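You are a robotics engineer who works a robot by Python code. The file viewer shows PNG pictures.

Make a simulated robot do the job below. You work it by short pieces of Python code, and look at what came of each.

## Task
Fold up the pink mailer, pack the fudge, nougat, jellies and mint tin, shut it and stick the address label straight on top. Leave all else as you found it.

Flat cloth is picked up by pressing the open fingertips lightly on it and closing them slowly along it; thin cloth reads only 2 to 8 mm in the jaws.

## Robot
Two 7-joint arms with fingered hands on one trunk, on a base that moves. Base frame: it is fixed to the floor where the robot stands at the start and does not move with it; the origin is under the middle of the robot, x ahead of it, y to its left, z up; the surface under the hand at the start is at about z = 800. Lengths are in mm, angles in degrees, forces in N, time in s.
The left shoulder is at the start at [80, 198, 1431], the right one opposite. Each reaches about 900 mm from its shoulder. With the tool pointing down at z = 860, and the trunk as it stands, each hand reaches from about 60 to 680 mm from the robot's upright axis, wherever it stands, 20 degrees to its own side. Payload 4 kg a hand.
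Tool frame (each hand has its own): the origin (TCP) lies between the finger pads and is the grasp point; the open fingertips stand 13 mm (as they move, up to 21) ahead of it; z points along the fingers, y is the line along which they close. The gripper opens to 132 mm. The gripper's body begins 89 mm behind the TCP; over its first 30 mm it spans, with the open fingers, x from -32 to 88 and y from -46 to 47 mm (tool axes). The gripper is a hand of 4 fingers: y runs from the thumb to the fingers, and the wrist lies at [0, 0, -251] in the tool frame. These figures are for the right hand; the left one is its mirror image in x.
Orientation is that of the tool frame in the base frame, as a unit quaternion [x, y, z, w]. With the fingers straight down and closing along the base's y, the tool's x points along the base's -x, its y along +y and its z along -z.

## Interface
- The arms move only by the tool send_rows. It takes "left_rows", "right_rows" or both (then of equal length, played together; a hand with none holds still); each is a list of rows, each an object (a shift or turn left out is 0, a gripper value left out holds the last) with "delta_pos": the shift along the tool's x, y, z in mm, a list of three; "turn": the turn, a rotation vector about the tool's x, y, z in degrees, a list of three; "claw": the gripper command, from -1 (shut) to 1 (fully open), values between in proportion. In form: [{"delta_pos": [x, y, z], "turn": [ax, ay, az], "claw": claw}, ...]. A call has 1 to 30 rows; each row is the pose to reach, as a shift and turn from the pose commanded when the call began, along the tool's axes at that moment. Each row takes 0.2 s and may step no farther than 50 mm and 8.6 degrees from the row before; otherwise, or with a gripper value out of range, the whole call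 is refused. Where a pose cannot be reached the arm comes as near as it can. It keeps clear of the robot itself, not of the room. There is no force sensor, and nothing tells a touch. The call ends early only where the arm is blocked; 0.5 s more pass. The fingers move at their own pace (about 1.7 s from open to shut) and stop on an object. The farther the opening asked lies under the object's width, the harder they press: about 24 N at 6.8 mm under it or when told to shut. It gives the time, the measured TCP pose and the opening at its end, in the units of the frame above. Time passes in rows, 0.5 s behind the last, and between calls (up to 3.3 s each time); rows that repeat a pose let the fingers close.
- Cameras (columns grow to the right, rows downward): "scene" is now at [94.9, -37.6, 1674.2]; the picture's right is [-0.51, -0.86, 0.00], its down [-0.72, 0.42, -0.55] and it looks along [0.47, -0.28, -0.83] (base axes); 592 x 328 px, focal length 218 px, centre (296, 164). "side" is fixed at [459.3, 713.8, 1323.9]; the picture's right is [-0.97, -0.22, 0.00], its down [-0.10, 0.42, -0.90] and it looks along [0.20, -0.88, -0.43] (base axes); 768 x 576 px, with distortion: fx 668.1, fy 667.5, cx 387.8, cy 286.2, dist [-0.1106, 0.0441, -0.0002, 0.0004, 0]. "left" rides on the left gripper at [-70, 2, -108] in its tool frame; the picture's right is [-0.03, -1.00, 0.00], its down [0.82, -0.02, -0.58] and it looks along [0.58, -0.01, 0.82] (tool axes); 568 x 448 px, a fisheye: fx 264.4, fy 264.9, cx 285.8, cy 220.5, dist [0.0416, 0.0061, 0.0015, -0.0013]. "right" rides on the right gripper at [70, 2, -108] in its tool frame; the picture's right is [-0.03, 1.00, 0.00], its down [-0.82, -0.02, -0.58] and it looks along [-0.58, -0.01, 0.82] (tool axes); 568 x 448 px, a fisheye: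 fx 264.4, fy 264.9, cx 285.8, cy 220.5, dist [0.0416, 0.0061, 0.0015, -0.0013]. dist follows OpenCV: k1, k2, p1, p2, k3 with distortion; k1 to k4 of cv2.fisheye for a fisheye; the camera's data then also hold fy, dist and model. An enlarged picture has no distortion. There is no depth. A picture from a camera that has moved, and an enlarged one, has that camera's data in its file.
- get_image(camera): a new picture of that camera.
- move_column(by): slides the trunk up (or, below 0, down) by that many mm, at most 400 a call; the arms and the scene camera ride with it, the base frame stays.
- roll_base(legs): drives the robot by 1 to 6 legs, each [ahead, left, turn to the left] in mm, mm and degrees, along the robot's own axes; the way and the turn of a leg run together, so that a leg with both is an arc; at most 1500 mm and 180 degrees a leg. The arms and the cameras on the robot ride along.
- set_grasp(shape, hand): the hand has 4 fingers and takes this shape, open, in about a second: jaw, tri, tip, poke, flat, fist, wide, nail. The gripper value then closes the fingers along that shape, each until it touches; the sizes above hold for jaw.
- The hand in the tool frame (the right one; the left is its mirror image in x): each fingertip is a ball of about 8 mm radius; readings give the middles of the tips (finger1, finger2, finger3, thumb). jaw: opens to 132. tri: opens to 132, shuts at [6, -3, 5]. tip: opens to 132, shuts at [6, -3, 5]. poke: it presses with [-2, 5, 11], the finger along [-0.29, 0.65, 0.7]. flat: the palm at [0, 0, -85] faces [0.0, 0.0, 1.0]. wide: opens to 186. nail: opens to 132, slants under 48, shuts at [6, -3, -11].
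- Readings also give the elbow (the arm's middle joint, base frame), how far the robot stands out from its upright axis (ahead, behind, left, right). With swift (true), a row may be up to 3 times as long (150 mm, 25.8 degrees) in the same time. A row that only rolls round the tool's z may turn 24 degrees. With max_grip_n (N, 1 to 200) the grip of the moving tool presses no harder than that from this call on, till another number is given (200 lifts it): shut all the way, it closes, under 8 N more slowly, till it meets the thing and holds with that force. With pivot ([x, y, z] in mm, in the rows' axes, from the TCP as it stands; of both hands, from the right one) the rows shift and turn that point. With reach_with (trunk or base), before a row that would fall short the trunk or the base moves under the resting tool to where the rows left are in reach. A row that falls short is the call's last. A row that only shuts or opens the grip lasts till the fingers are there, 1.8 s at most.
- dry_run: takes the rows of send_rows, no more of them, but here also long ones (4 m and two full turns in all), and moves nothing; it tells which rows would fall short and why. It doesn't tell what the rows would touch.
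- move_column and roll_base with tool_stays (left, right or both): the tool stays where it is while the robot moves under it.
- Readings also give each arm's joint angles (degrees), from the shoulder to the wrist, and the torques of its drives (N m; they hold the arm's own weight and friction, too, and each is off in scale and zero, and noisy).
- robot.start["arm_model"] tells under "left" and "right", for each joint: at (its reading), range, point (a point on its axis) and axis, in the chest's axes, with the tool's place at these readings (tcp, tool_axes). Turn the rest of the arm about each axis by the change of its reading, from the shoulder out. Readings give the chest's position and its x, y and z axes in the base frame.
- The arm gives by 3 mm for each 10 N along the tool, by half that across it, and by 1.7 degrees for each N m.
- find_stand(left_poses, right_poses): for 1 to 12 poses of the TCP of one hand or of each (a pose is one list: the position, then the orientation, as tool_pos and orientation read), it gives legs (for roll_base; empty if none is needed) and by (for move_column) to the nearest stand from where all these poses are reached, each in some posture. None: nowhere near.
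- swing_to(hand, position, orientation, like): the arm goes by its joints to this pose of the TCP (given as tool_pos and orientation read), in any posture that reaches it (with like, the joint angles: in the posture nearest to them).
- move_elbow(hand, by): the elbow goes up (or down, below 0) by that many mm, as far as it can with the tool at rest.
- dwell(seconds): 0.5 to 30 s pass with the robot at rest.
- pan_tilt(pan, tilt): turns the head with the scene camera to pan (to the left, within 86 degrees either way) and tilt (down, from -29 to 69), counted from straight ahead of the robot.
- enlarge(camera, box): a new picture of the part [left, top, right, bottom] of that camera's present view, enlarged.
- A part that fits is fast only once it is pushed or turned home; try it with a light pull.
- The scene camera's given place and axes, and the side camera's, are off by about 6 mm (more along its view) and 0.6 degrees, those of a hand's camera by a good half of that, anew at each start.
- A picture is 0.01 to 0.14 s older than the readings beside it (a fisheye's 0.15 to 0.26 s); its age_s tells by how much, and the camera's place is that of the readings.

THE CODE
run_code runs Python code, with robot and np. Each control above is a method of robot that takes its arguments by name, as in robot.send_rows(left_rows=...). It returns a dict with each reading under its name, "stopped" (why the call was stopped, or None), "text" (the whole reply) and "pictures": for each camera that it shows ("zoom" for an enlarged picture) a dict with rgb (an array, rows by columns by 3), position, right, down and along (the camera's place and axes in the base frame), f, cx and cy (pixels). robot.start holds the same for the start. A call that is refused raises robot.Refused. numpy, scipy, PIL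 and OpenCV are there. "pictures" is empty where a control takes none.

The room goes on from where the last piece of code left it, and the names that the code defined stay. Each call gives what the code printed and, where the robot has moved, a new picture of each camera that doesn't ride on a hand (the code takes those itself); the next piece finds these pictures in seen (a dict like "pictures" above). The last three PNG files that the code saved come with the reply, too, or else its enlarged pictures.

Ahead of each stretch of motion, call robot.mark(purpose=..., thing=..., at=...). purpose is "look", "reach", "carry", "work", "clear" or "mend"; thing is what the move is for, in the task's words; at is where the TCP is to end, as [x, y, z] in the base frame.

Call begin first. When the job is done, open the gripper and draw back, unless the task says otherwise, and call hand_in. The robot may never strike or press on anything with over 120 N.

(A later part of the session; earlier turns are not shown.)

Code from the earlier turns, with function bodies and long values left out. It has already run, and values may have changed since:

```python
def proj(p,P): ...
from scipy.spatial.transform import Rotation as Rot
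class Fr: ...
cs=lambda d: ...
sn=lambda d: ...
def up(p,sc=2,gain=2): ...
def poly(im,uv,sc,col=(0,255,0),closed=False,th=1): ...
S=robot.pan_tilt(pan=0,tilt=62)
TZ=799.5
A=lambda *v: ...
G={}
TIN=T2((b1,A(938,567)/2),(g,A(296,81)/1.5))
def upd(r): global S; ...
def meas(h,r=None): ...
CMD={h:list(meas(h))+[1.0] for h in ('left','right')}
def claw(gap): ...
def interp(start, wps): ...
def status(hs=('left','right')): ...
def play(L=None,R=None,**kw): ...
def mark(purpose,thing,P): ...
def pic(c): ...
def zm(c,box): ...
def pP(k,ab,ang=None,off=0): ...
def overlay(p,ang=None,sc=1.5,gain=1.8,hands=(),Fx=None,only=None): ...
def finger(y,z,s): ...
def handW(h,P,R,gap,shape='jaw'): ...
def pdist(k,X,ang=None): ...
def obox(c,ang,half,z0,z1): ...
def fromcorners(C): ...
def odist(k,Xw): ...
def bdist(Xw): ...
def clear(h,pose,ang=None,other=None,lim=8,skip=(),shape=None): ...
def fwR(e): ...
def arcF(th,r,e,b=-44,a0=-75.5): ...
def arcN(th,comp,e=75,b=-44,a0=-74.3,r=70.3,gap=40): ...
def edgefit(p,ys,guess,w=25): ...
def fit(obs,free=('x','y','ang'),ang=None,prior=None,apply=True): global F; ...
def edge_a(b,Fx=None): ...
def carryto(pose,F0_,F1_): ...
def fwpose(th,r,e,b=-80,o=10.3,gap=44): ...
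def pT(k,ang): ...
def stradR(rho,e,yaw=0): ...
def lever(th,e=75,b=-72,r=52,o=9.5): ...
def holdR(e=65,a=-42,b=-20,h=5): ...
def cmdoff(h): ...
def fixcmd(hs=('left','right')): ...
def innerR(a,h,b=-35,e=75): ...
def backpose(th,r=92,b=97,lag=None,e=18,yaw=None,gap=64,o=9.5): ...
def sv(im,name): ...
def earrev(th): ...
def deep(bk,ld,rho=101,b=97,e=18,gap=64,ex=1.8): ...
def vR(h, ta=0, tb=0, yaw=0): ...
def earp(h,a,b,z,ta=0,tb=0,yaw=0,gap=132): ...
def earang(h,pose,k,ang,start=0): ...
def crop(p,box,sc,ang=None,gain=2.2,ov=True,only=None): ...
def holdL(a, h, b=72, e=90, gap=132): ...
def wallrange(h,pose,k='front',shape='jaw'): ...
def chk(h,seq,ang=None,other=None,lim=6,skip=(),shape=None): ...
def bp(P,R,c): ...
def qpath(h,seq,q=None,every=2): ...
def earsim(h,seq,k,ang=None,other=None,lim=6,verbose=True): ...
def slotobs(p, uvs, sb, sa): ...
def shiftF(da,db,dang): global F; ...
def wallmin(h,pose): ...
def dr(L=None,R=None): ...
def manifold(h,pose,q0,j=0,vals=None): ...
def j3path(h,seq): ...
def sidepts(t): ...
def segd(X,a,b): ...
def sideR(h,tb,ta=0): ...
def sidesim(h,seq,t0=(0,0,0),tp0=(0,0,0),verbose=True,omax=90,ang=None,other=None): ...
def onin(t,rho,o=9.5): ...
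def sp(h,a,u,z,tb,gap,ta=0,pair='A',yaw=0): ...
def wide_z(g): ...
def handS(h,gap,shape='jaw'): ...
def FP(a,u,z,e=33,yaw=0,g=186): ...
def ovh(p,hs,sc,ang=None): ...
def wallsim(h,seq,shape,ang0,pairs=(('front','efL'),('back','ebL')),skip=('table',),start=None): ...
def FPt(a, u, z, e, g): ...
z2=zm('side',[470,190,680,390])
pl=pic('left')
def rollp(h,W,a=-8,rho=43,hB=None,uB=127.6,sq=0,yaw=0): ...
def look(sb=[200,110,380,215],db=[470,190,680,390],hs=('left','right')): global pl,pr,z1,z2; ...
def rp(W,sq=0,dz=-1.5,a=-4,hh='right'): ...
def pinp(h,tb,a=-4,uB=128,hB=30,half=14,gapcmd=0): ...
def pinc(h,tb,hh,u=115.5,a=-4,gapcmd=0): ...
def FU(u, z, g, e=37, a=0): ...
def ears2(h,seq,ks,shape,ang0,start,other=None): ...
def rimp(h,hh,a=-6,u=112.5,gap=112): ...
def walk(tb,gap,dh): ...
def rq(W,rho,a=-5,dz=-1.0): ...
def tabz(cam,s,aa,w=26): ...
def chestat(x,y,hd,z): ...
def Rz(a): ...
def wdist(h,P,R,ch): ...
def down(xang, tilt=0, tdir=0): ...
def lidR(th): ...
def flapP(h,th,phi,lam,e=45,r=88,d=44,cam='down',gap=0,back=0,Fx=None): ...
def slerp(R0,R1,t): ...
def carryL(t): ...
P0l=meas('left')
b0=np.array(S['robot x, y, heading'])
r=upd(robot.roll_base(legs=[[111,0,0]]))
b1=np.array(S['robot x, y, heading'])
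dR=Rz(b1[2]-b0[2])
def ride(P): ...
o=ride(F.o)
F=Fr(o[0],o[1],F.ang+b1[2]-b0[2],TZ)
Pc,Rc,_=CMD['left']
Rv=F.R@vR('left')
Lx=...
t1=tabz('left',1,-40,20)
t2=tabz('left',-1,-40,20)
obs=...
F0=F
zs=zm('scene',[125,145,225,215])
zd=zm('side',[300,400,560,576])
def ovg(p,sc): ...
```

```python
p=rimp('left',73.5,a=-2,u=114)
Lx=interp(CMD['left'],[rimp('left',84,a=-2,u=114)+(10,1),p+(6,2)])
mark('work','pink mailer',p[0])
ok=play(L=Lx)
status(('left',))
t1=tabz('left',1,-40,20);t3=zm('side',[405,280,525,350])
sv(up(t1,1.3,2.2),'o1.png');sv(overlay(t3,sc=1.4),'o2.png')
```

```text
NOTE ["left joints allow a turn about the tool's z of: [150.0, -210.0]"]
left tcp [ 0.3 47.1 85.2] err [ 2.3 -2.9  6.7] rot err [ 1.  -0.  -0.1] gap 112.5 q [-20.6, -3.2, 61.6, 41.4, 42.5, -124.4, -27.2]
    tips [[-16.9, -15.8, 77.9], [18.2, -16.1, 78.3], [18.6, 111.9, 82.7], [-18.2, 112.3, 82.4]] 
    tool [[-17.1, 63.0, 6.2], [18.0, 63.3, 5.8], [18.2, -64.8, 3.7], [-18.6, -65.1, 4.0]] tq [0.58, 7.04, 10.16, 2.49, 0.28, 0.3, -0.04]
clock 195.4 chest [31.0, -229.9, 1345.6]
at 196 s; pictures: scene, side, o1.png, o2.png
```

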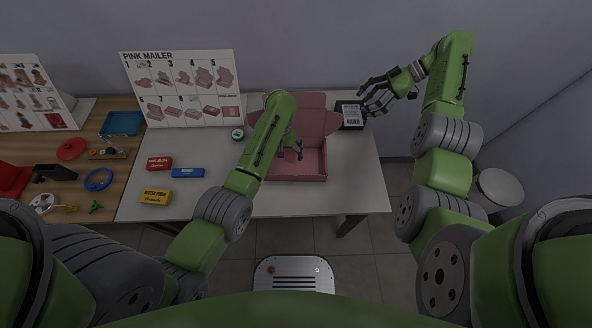

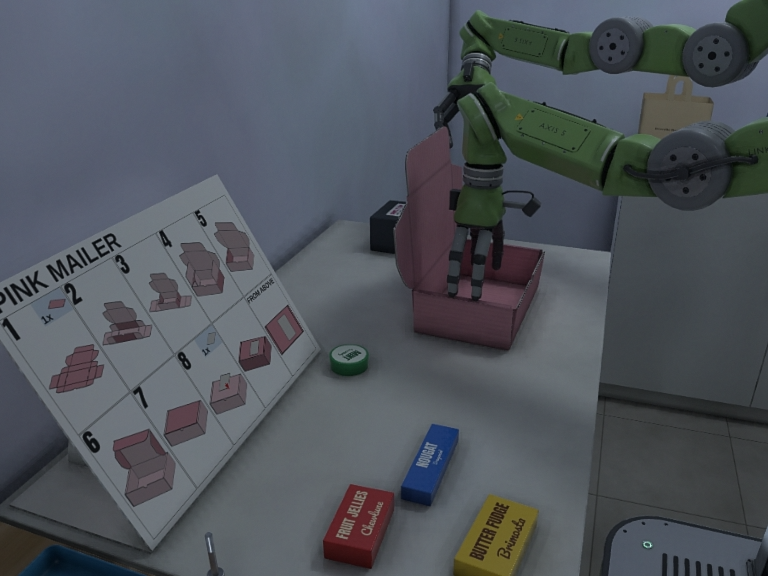

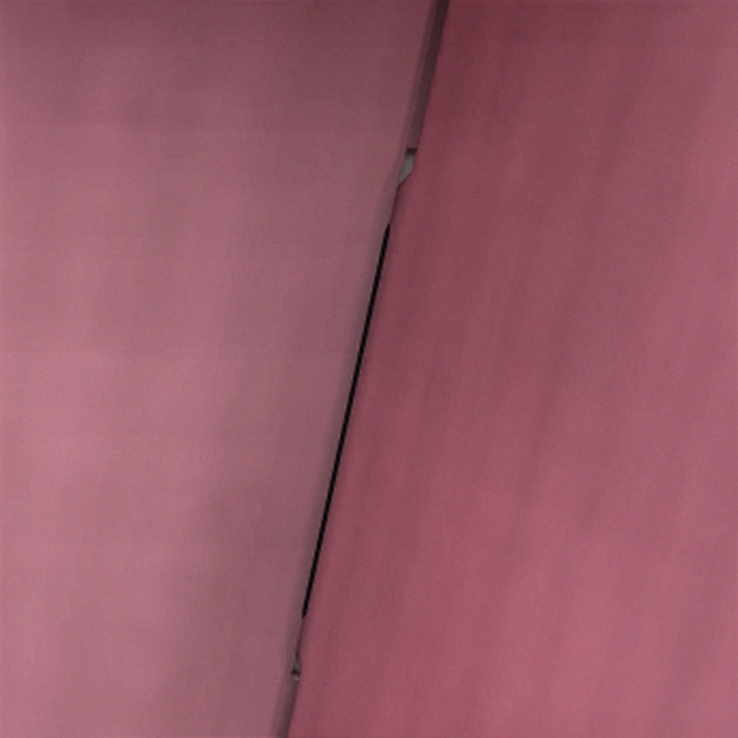

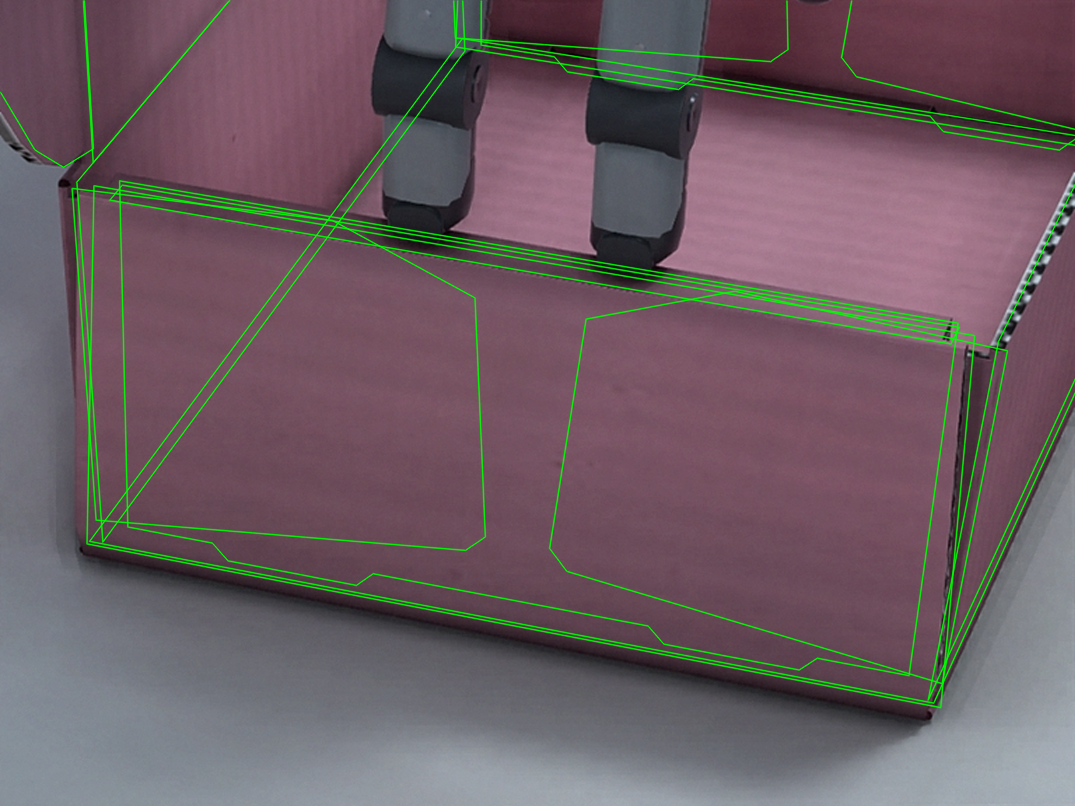

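```python
from scipy.interpolate import PchipInterpolator
from scipy.spatial.transform import Slerp
def flow(start,wps,v=44,w=8.0,v0=14,v1=8,acc=14):
    # wps: (P,R,claw); smooth path, speed ramps at both ends
    K=[tuple(start[:3])]+[tuple(p[:3]) for p in wps]
    P=np.array([k[0] for k in K]);Rs=Rot.from_matrix([k[1] for k in K]);c=np.array([k[2] for k in K])
    da=np.degrees((Rs[:-1].inv()*Rs[1:]).magnitude());ds=np.maximum(np.linalg.norm(np.diff(P,axis=0),axis=1),1e-3)
    s=np.r_[0,np.cumsum(np.maximum(ds,da*v/w))];f=PchipInterpolator(s,P);sl=Slerp(s,Rs)
    u=np.linspace(0,s[-1],600);X=f(u);dl=np.linalg.norm(np.diff(X,axis=0),axis=1);dr_=np.degrees((sl(u[:-1]).inv()*sl(u[1:])).magnitude())
    e=np.maximum(dl,dr_*v/w);E=np.r_[0,np.cumsum(e)];m=(E[1:]+E[:-1])/2
    vv=np.minimum(v,np.minimum(np.sqrt(v0**2+2*acc*m),np.sqrt(v1**2+2*acc*(E[-1]-m))))
    T=np.r_[0,np.cumsum(e/vv)];n=int(np.ceil(T[-1]));uu=np.clip(np.interp(np.arange(1,n+1)*T[-1]/n,T,u),0,s[-1])
    return [(f(x),sl(x).as_matrix(),float(np.interp(x,s,c))) for x in uu]
def Z(h): return A(0,0,h)
def gpose(xy,h,xang,gap): return (A(xy[0],xy[1],TZ+h),down(xang),claw(gap))
def yawof(R): return np.degrees(np.arctan2(R[1,0],R[0,0]))
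shiftF(1.5,0,0)
FUD=np.mean(G['fudge'],0)[:2];print(FUD,F.l(A(*FUD,TZ)))
y0=yawof(CMD['left'][1]);print(y0)
Lx=flow(CMD['left'],[(F.w(A(-3,52,104)),CMD['left'][1],claw(110)),(F.w(A(-35,150,118)),down(y0+20),claw(100)),gpose(FUD+A(4,-60),92,72,78),gpose(FUD,55,76.1,76),gpose(FUD,17.5,76.1,76)])
chk('left',Lx,lim=10);print(len(Lx),dr(Lx))
for p in Lx: print(F.l(p[0]).round(),round(yawof(p[1])),round((p[2]+1)*66))
```

```text
[463.66051913 224.85059904] [-153.53847508  512.91252739    0.        ]
-8.735465523748257
15 [-154.  513.   18.] {'table': (4.5, '+tip')}
16 every row is in reach
[-3. 51. 98.] -9 111
[ -6.  64. 110.] -4 108
[-19. 101. 116.] 3 104
[-32. 141. 118.] 10 101
[-45. 179. 118.] 17 98
[-59. 217. 117.] 25 95
[-73. 256. 115.] 32 92
[-88. 295. 112.] 40 90
[-102.  333.  109.] 47 87
[-116.  372.  105.] 55 84
[-128.  409.  100.] 63 81
[-138.  446.   94.] 70 79
[-147.  484.   82.] 74 77
[-153.  513.   58.] 76 76
[-154.  513.   31.] 76 76
[-154.  513.   18.] 76 76
at 196 s; pictures: scene, side
```

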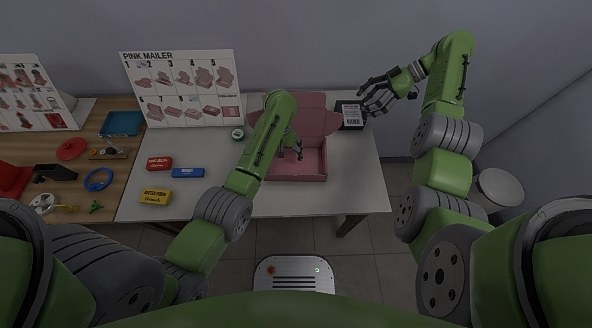

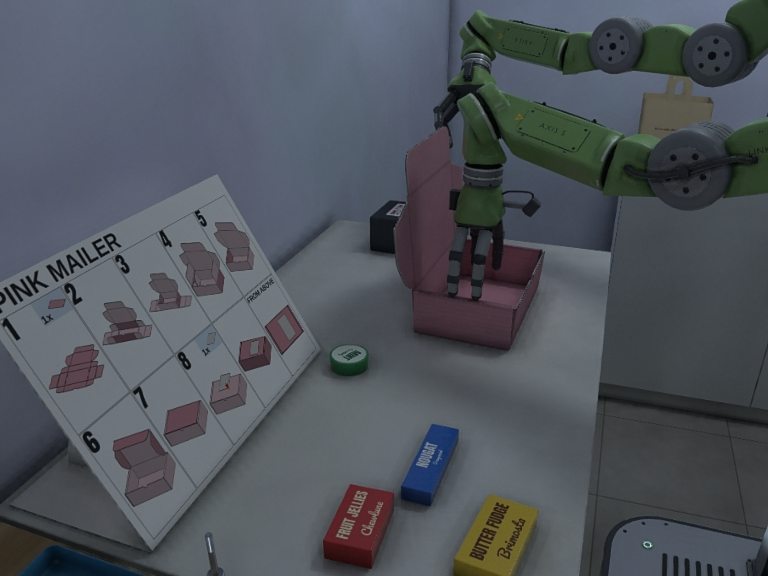

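```python
mark('reach','fudge',Lx[-1][0])
ok=play(L=Lx)
pl=pic('left');sv(ovg(pl,1.5),'o1.png')
P,R=meas('left');err=P-CMD['left'][0];print('err',err.round(1))
if ok and np.linalg.norm(err[:2])<5:
    ok=play(L=[(CMD['left'][0],CMD['left'][1],claw(40))],max_grip_n=14)
status(('left',))
pl=pic('left');sv(ovg(pl,1.5),'o2.png')
```

```text
NOTE ["left joints allow a turn about the tool's z of: [160.0, -190.0]"]
err [ 2.4 -1.  -1.3]
NOTE ["left joints allow a turn about the tool's z of: [160.0, -190.0]"]
left tcp [-150.8  512.2   17.5] err [ 2.8 -0.7  0. ] rot err [ 0.2  0.3 -0.1] gap 49.8 q [46.8, -11.9, 61.3, 42.1, 36.1, -111.4, -16.9]
    tips [[-119.9, 490.9, 12.0], [-116.5, 526.9, 11.7], [-181.5, 534.1, 12.1], [-185.3, 497.4, 12.8]] 
    tool [[-18.4, 32.7, 5.3], [17.8, 32.8, 5.7], [19.0, -32.6, 5.6], [-17.9, -33.0, 4.8]] tq [-0.52, 9.6, 17.82, 5.85, 0.16, -0.15, 0.05]
clock 201.4 chest [32.7, -228.3, 1344.6]
at 201 s; pictures: scene, side, o1.png, o2.png
```

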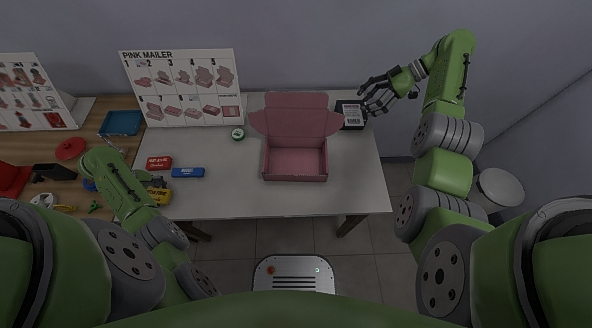

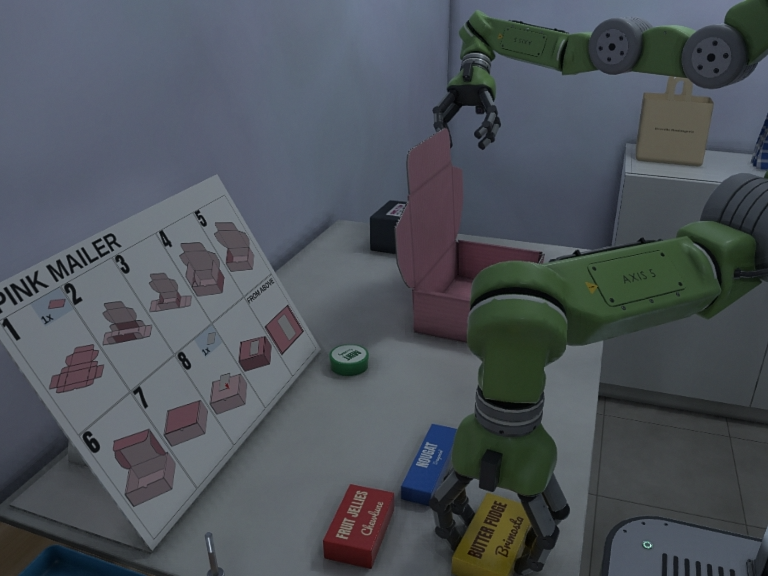

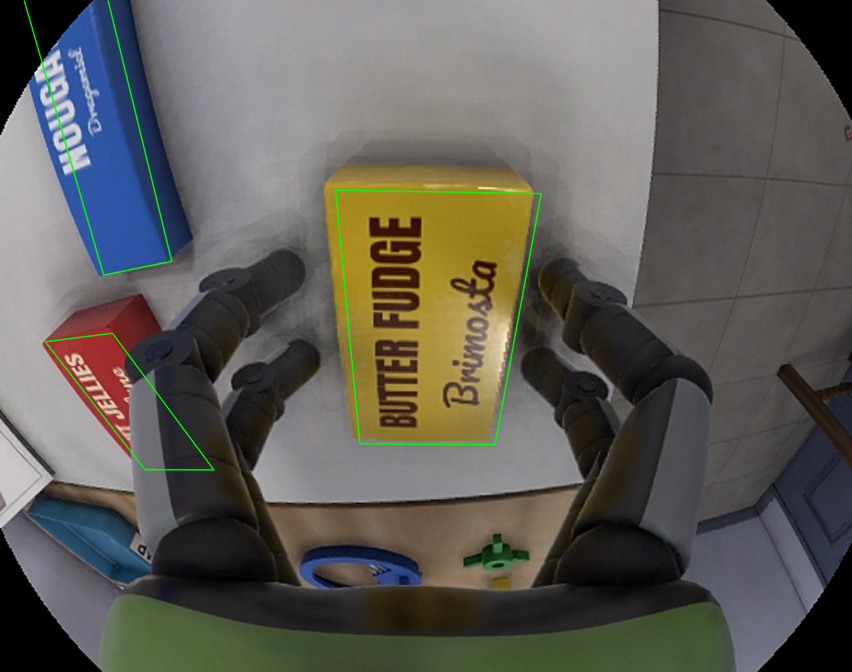

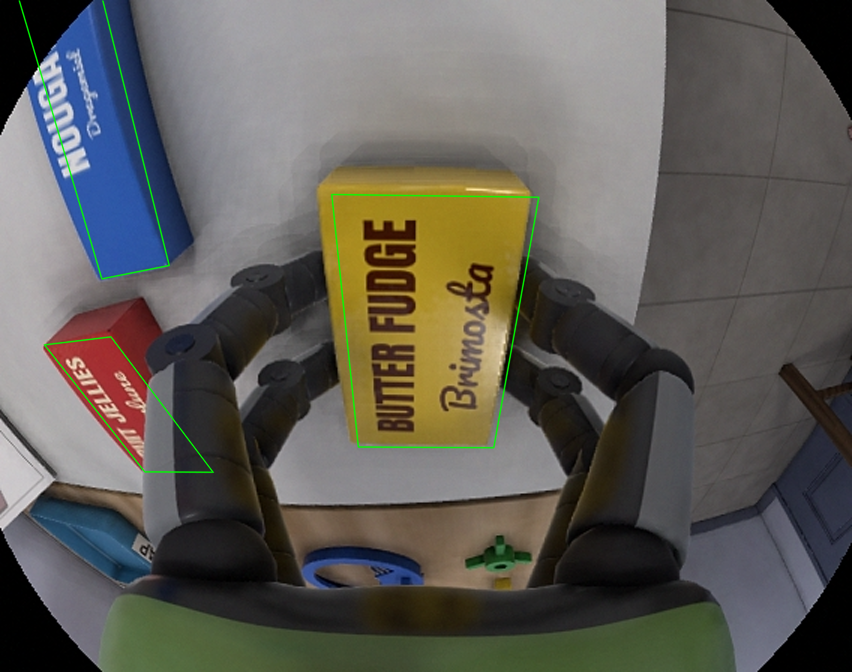

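```python
za=zm('scene',[240,85,350,190]);sv(overlay(za,sc=2.6),'o1.png')
zb=zm('side',[385,120,565,350]);sv(overlay(zb,sc=1.7),'o2.png')
```

```text
at 201 s; pictures: o1.png, o2.png
```

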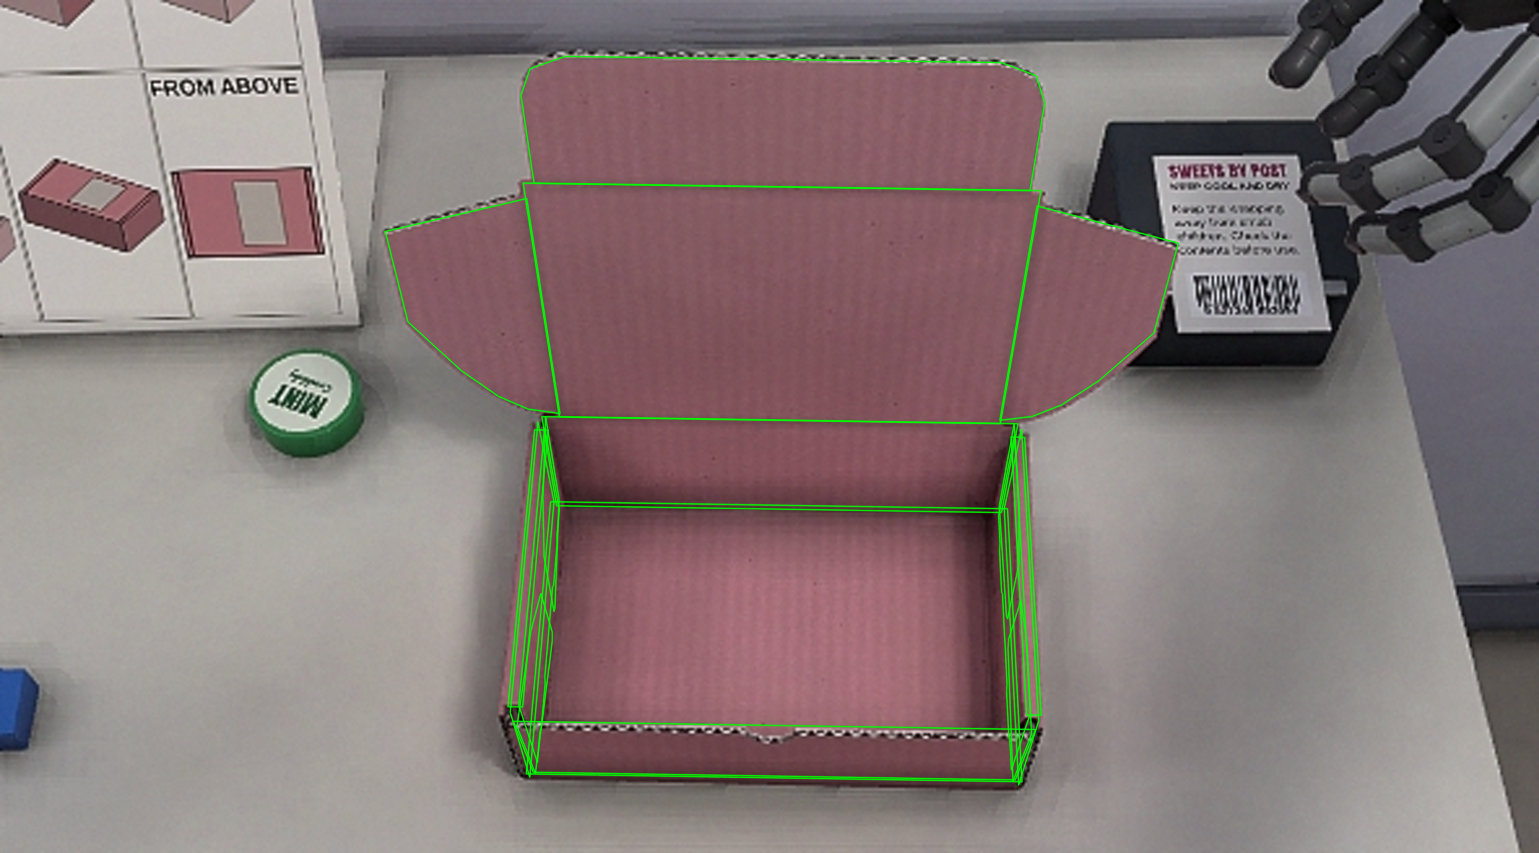

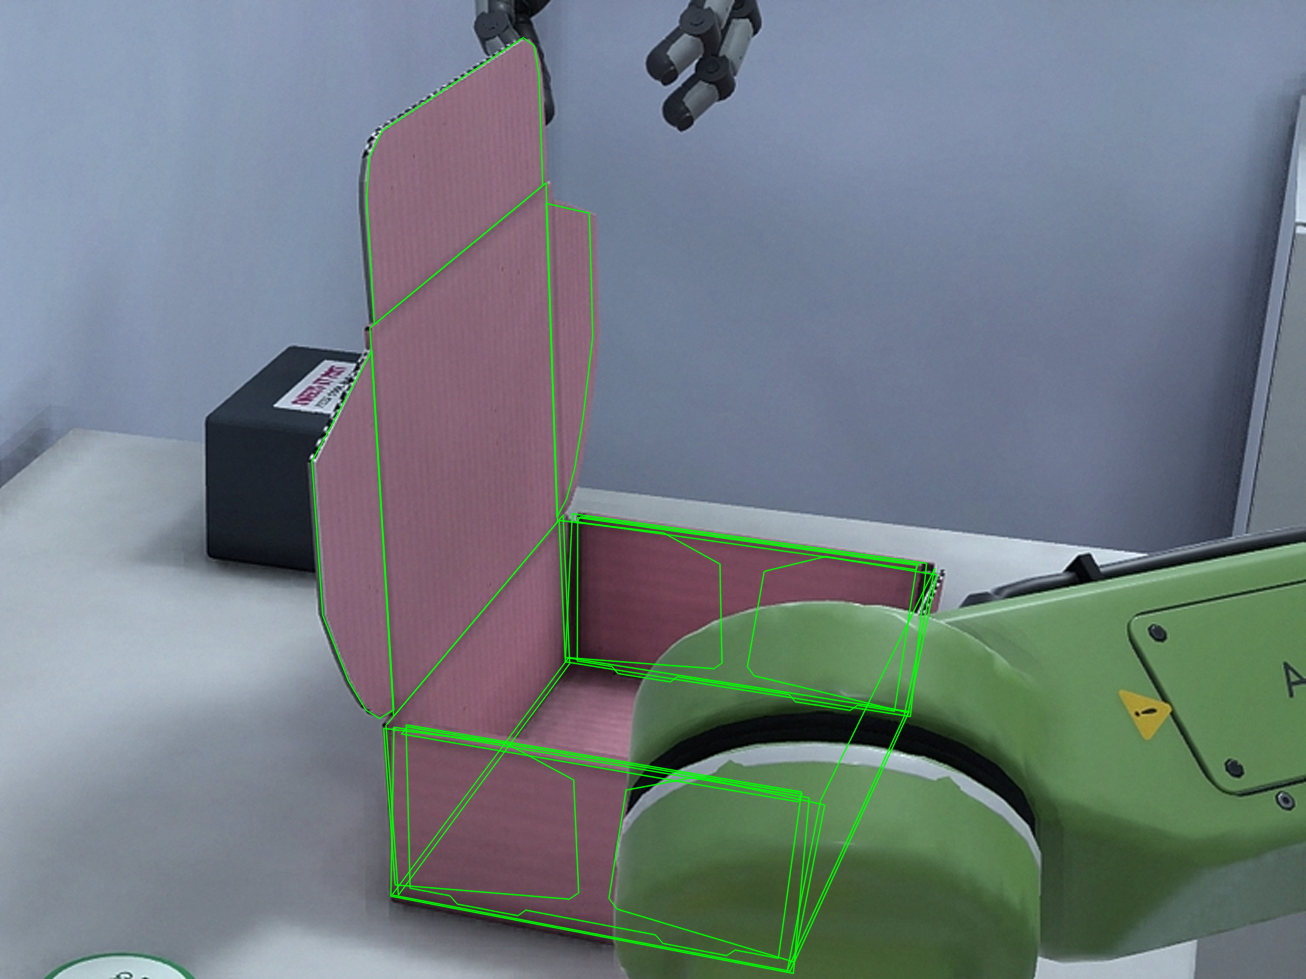

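```python
shiftF(-0.5,0,-0.25)
def bpose(a,b,h,xang,c): return (F.w(A(a,b,h)),down(xang),c)
Pc,Rc,c=CMD['left'];ya=F.ang+90
Lx=flow(CMD['left'],[(Pc+Z(32),Rc,c),gpose(FUD+A(8,-90),104,77,(c+1)*66),bpose(-30,175,122,ya-1,c),bpose(-2,70,114,ya,c),bpose(-1,42,80,ya,c),bpose(-1,42,20.5,ya,c)],v1=5)
chk('left',Lx,lim=8,skip=('fudge','table','base'));print(len(Lx),dr(Lx))
for p in Lx: print(F.l(p[0]).round(),round(yawof(p[1])),round((p[2]+1)*66))
```

```text
17 every row is in reach
[-155.  512.   37.] 76 40
[-153.  504.   67.] 76 40
[-145.  470.   90.] 77 40
[-135.  431.  103.] 77 40
[-122.  391.  109.] 77 40
[-106.  353.  113.] 78 40
[-89. 315. 117.] 78 40
[-71. 277. 119.] 79 40
[-54. 238. 121.] 79 40
[-38. 199. 122.] 80 40
[-25. 159. 122.] 80 40
[-13. 119. 120.] 81 40
[ -3.  78. 116.] 81 40
[-1. 46. 92.] 81 40
[-1. 42. 56.] 81 40
[-1. 42. 32.] 81 40
[-1. 42. 20.] 81 40
at 201 s; pictures: scene, side
```

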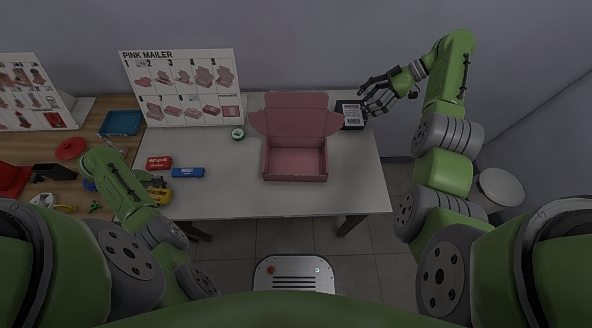

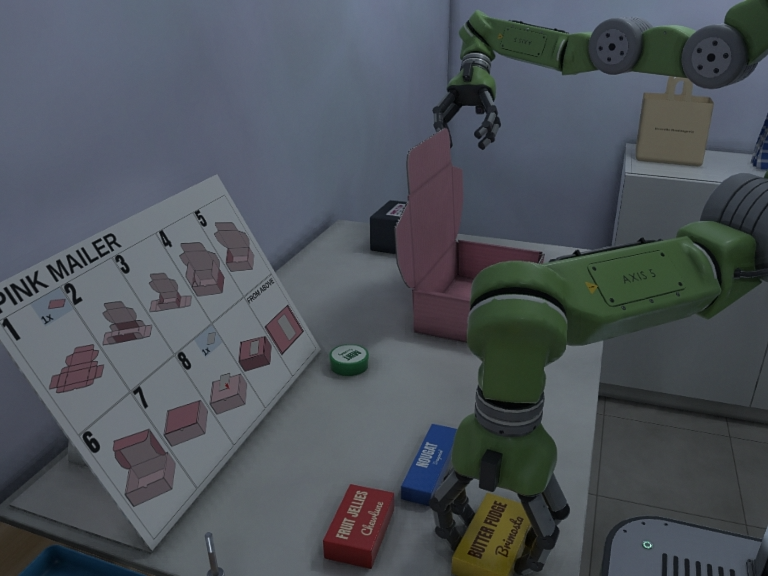

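```python
Lx=flow(CMD['left'],[(Pc+Z(32),Rc,c),gpose(FUD+A(8,-90),104,77,(c+1)*66),bpose(-30,175,125,ya-1,c),bpose(-2,62,122,ya,c),bpose(-1,42,94,ya,c),bpose(-1,42,20.5,ya,c)],v1=5)
mark('carry','fudge',Lx[-1][0])
ok=play(L=Lx)
status(('left',))
look(sb=[220,85,380,200],db=[380,190,580,370])
```

```text
NOTE ["left joints allow a turn about the tool's z of: [230.0, -120.0]"]
left tcp [-0.9 43.1 19.6] err [ 0.1  1.1 -0.9] rot err [ 0.1  0.1 -0.3] gap 49.6 q [-20.5, -2.8, 65.2, 23.8, 32.8, -104.3, 51.8]
    tips [[31.7, 24.6, 14.2], [32.0, 60.8, 13.9], [-33.4, 62.3, 14.1], [-32.6, 25.5, 14.4]] 
    tool [[-18.4, 32.7, 5.3], [17.8, 32.8, 5.7], [19.0, -32.6, 5.6], [-17.8, -31.6, 5.2]] tq [0.35, 11.8, 18.78, 5.84, 0.17, -0.08, -0.04]
clock 205.9 chest [33.9, -229.2, 1342.2]
at 206 s; pictures: scene, side, o1.png, o2.png, o3.png
```

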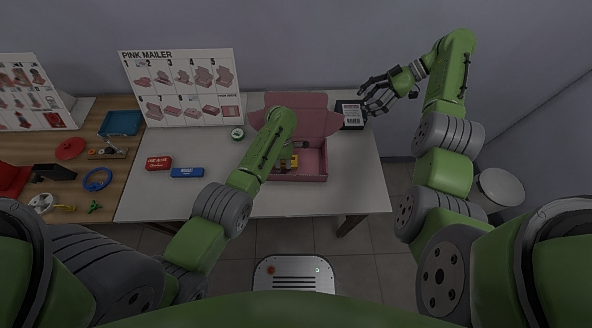

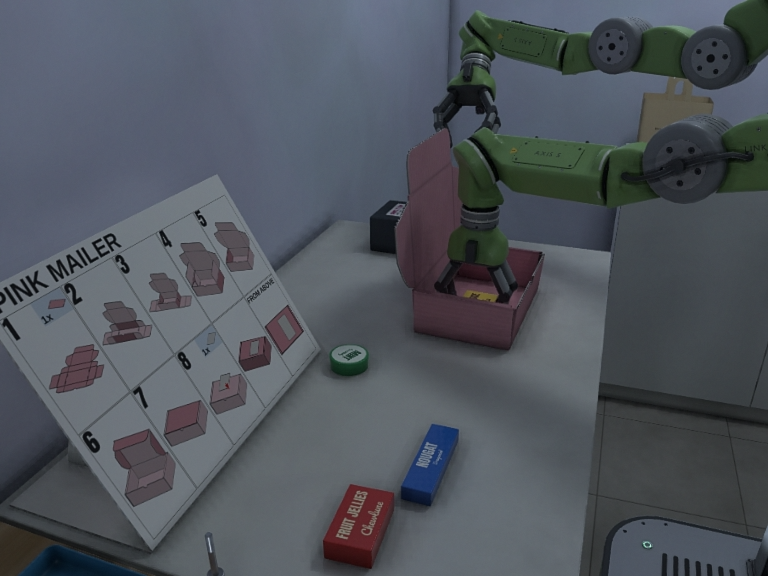

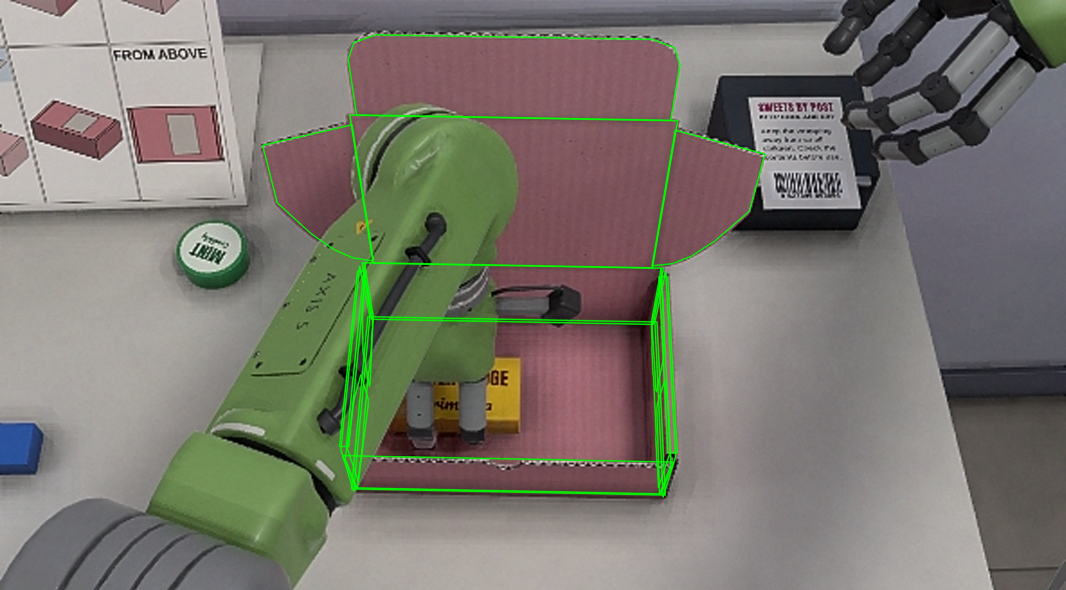

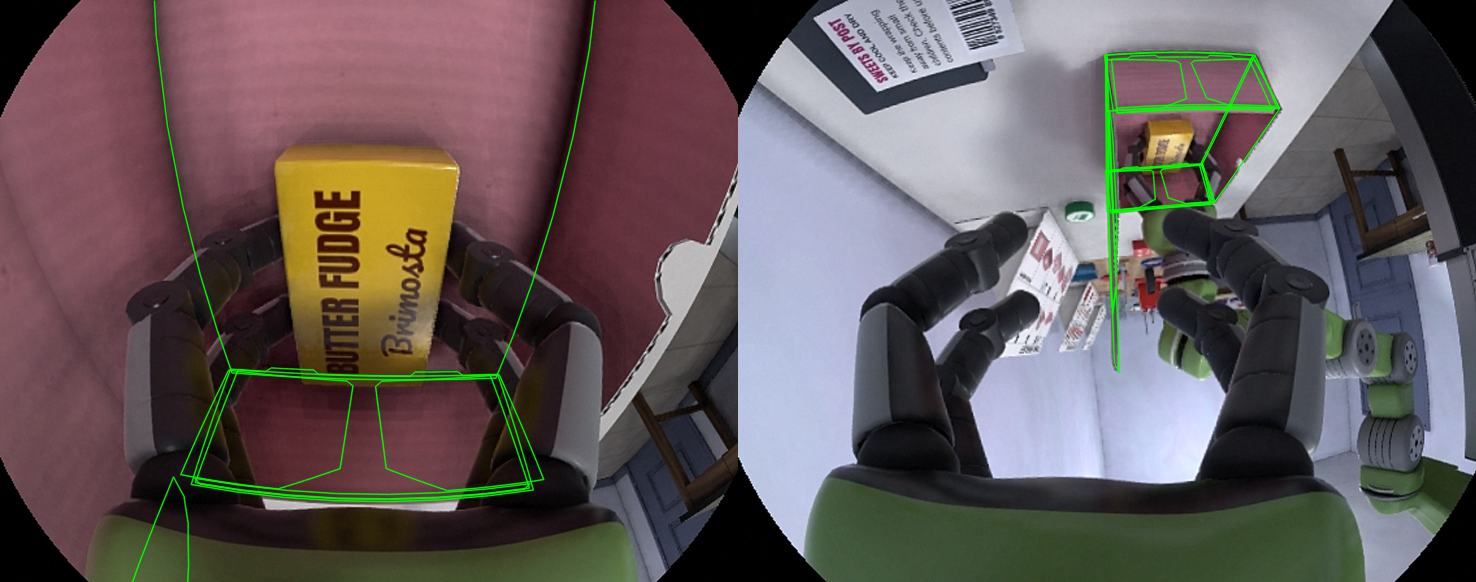

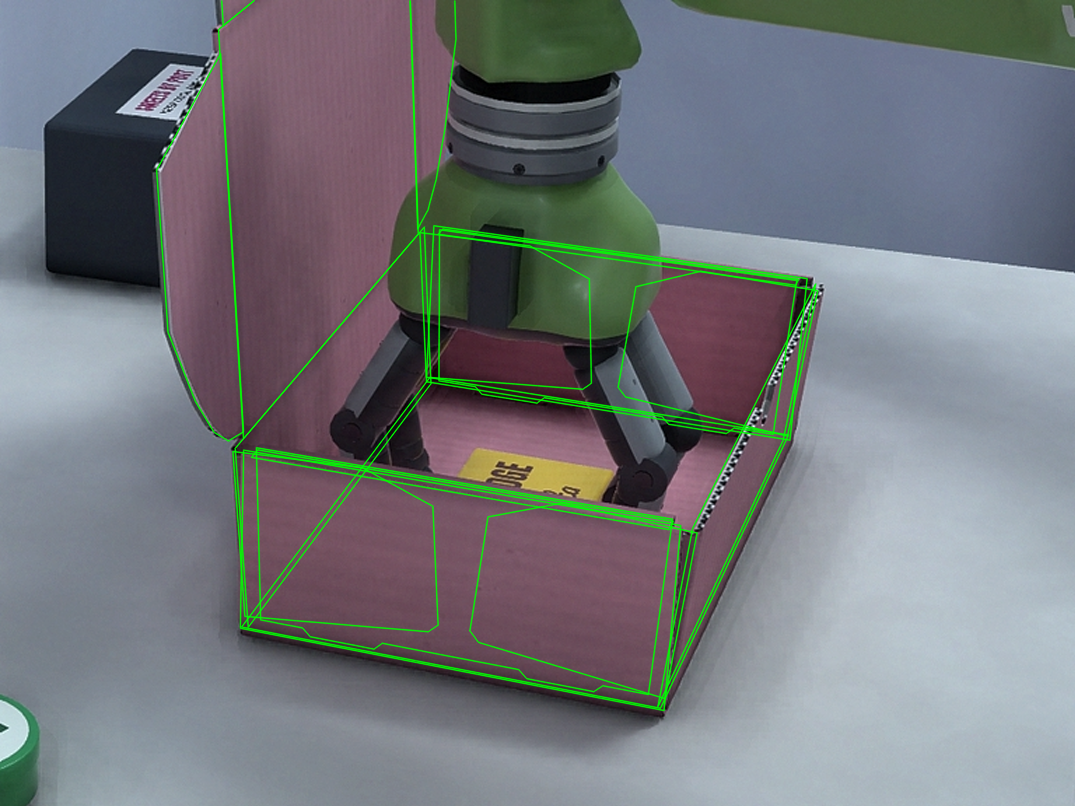

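```python
NOU=np.mean(G['nougat'],0)[:2]
Pc,Rc,c=CMD['left']
Lo=[(Pc,Rc,claw(65))]
Lx=flow(Lo[-1],[bpose(-1,42,75,ya,claw(65)),bpose(-3,70,112,ya,claw(63)),bpose(-20,190,112,ya+1,claw(60)),gpose(NOU+A(-4,-50),85,83,58),gpose(NOU+A(-1,0),50,83.5,57),gpose(NOU+A(-1,0),16.5,83.5,57)])
chk('left',Lx,lim=8,skip=('fudge','table','base'));print(len(Lx),dr(Lo+Lx))
mark('clear','fudge',Lx[1][0])
ok=play(L=Lo+Lx[:2])
mark('reach','nougat',Lx[-1][0])
ok=ok and play(L=Lx[2:])
P,R=meas('left');err=P-CMD['left'][0];print('err',err.round(1))
if ok and np.linalg.norm(err[:2])<6:
    ok=play(L=[(CMD['left'][0],CMD['left'][1],claw(20))],max_grip_n=14)
status(('left',))
pl=pic('left');sv(ovg(pl,1.5),'o1.png')
za=zm('scene',[250,125,340,190]);sv(overlay(za,sc=1.8),'o2.png')
```

```text
14 every row is in reach
NOTE ["left joints allow a turn about the tool's z of: [240.0, -120.0]"]
NOTE ["left joints allow a turn about the tool's z of: [190.0, -170.0]"]
err [ 1.6 -4.2 -1.3]
NOTE ["left joints allow a turn about the tool's z of: [180.0, -170.0]"]
left tcp [-52.4 414.7  15.1] err [ 2.3 -3.9 -1.4] rot err [-0.   0.2 -0.3] gap 29.3 q [28.6, -8.5, 65.9, 31.2, 34.3, -107.4, 6.6]
    tips [[-28.5, 397.5, 10.2], [-31.4, 433.2, 10.1], [-76.0, 431.7, 10.1], [-73.9, 396.6, 9.4]] 
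    tool [[-18.1, 23.3, 4.8], [17.7, 21.7, 4.9], [17.9, -22.9, 5.1], [-17.2, -22.1, 5.8]] tq [-0.23, 11.15, 17.62, 5.27, 0.09, -0.04, 0.02]
clock 212.5 chest [33.3, -229.4, 1338.0]
at 212 s; pictures: scene, side, o1.png, o2.png
```

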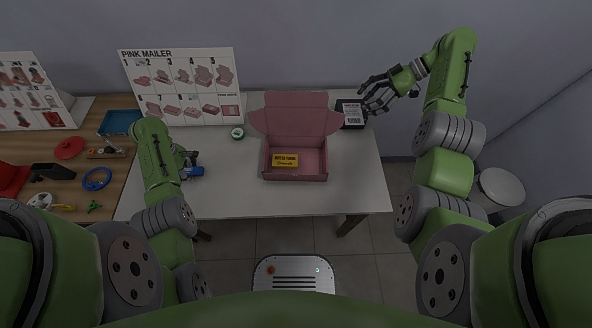

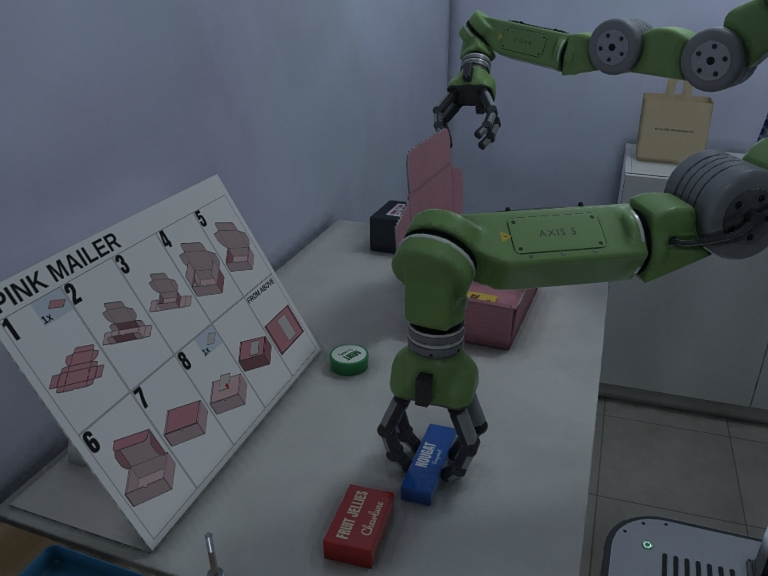

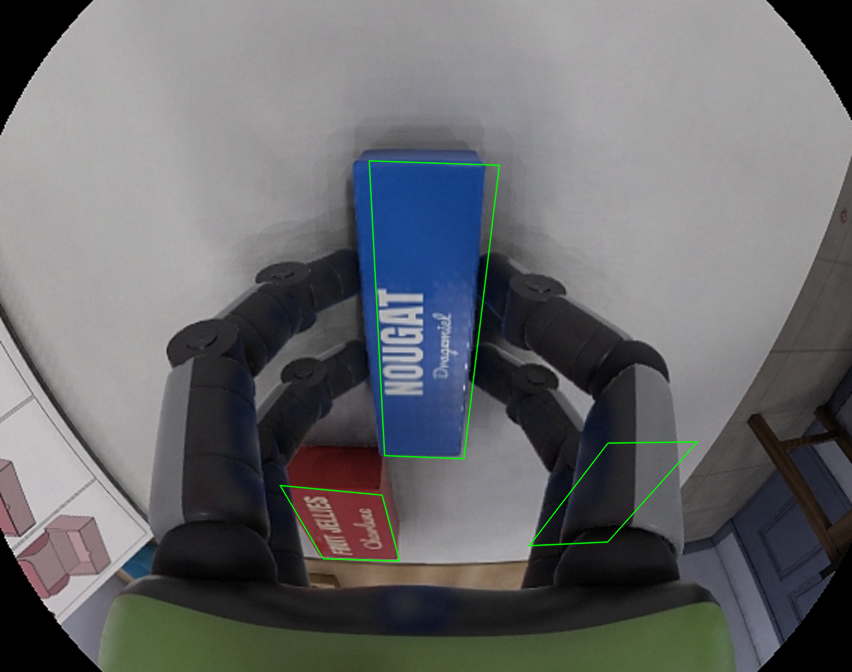

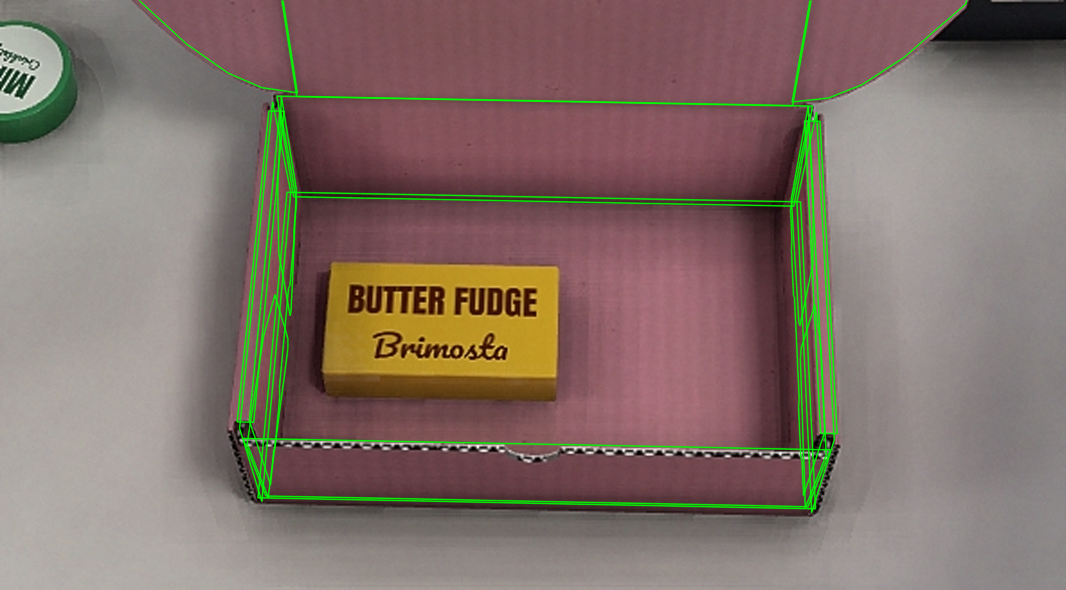

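```python
fixcmd(('left',))
Pm,Rm=meas('left');offN=(A(*NOU,0)-Pm)[:2]@Rm[:2,0];hN=Pm[2]-TZ;print(offN,hN)
Pc,Rc,c=CMD['left'];bN=33.5-offN
Lx=flow(CMD['left'],[(Pc+Z(34),Rc,c),gpose(NOU+A(-6,-85),106,83,(c+1)*66),bpose(-14,170,124,ya,c),bpose(-2,bN+22,122,ya,c),bpose(-1,bN,96,ya,c),bpose(-1,bN,27.2+hN+0.5,ya,c)],v1=5)
chk('left',Lx,lim=8,skip=('fudge','nougat','table','base'));print(len(Lx),dr(Lx))
mark('carry','nougat',Lx[-1][0])
ok=play(L=Lx)
status(('left',))
look(sb=[220,85,380,200],db=[380,190,580,370])
```

```text
left true aim - my aim [0.6 0.4 0.1]
4.135955721854244 15.100000000000023
14 every row is in reach
NOTE ["left joints allow a turn about the tool's z of: [240.0, -120.0]"]
left tcp [-1.7 30.2 42.7] err [-0.7  0.8 -0.1] rot err [-0.   0.2 -0. ] gap 29.9 q [-22.0, -3.4, 71.6, 20.3, 34.3, -107.3, 54.8]
    tips [[21.6, 12.1, 37.8], [20.0, 47.9, 37.7], [-24.6, 48.1, 37.7], [-23.8, 13.0, 37.0]] 
    tool [[-18.1, 23.3, 4.8], [17.7, 21.7, 4.9], [17.9, -22.9, 5.1], [-17.2, -22.1, 5.8]] tq [0.23, 11.78, 18.81, 5.81, 0.17, -0.09, -0.04]
clock 216.3 chest [34.2, -230.2, 1336.3]
at 216 s; pictures: scene, side, o1.png, o2.png, o3.png
```

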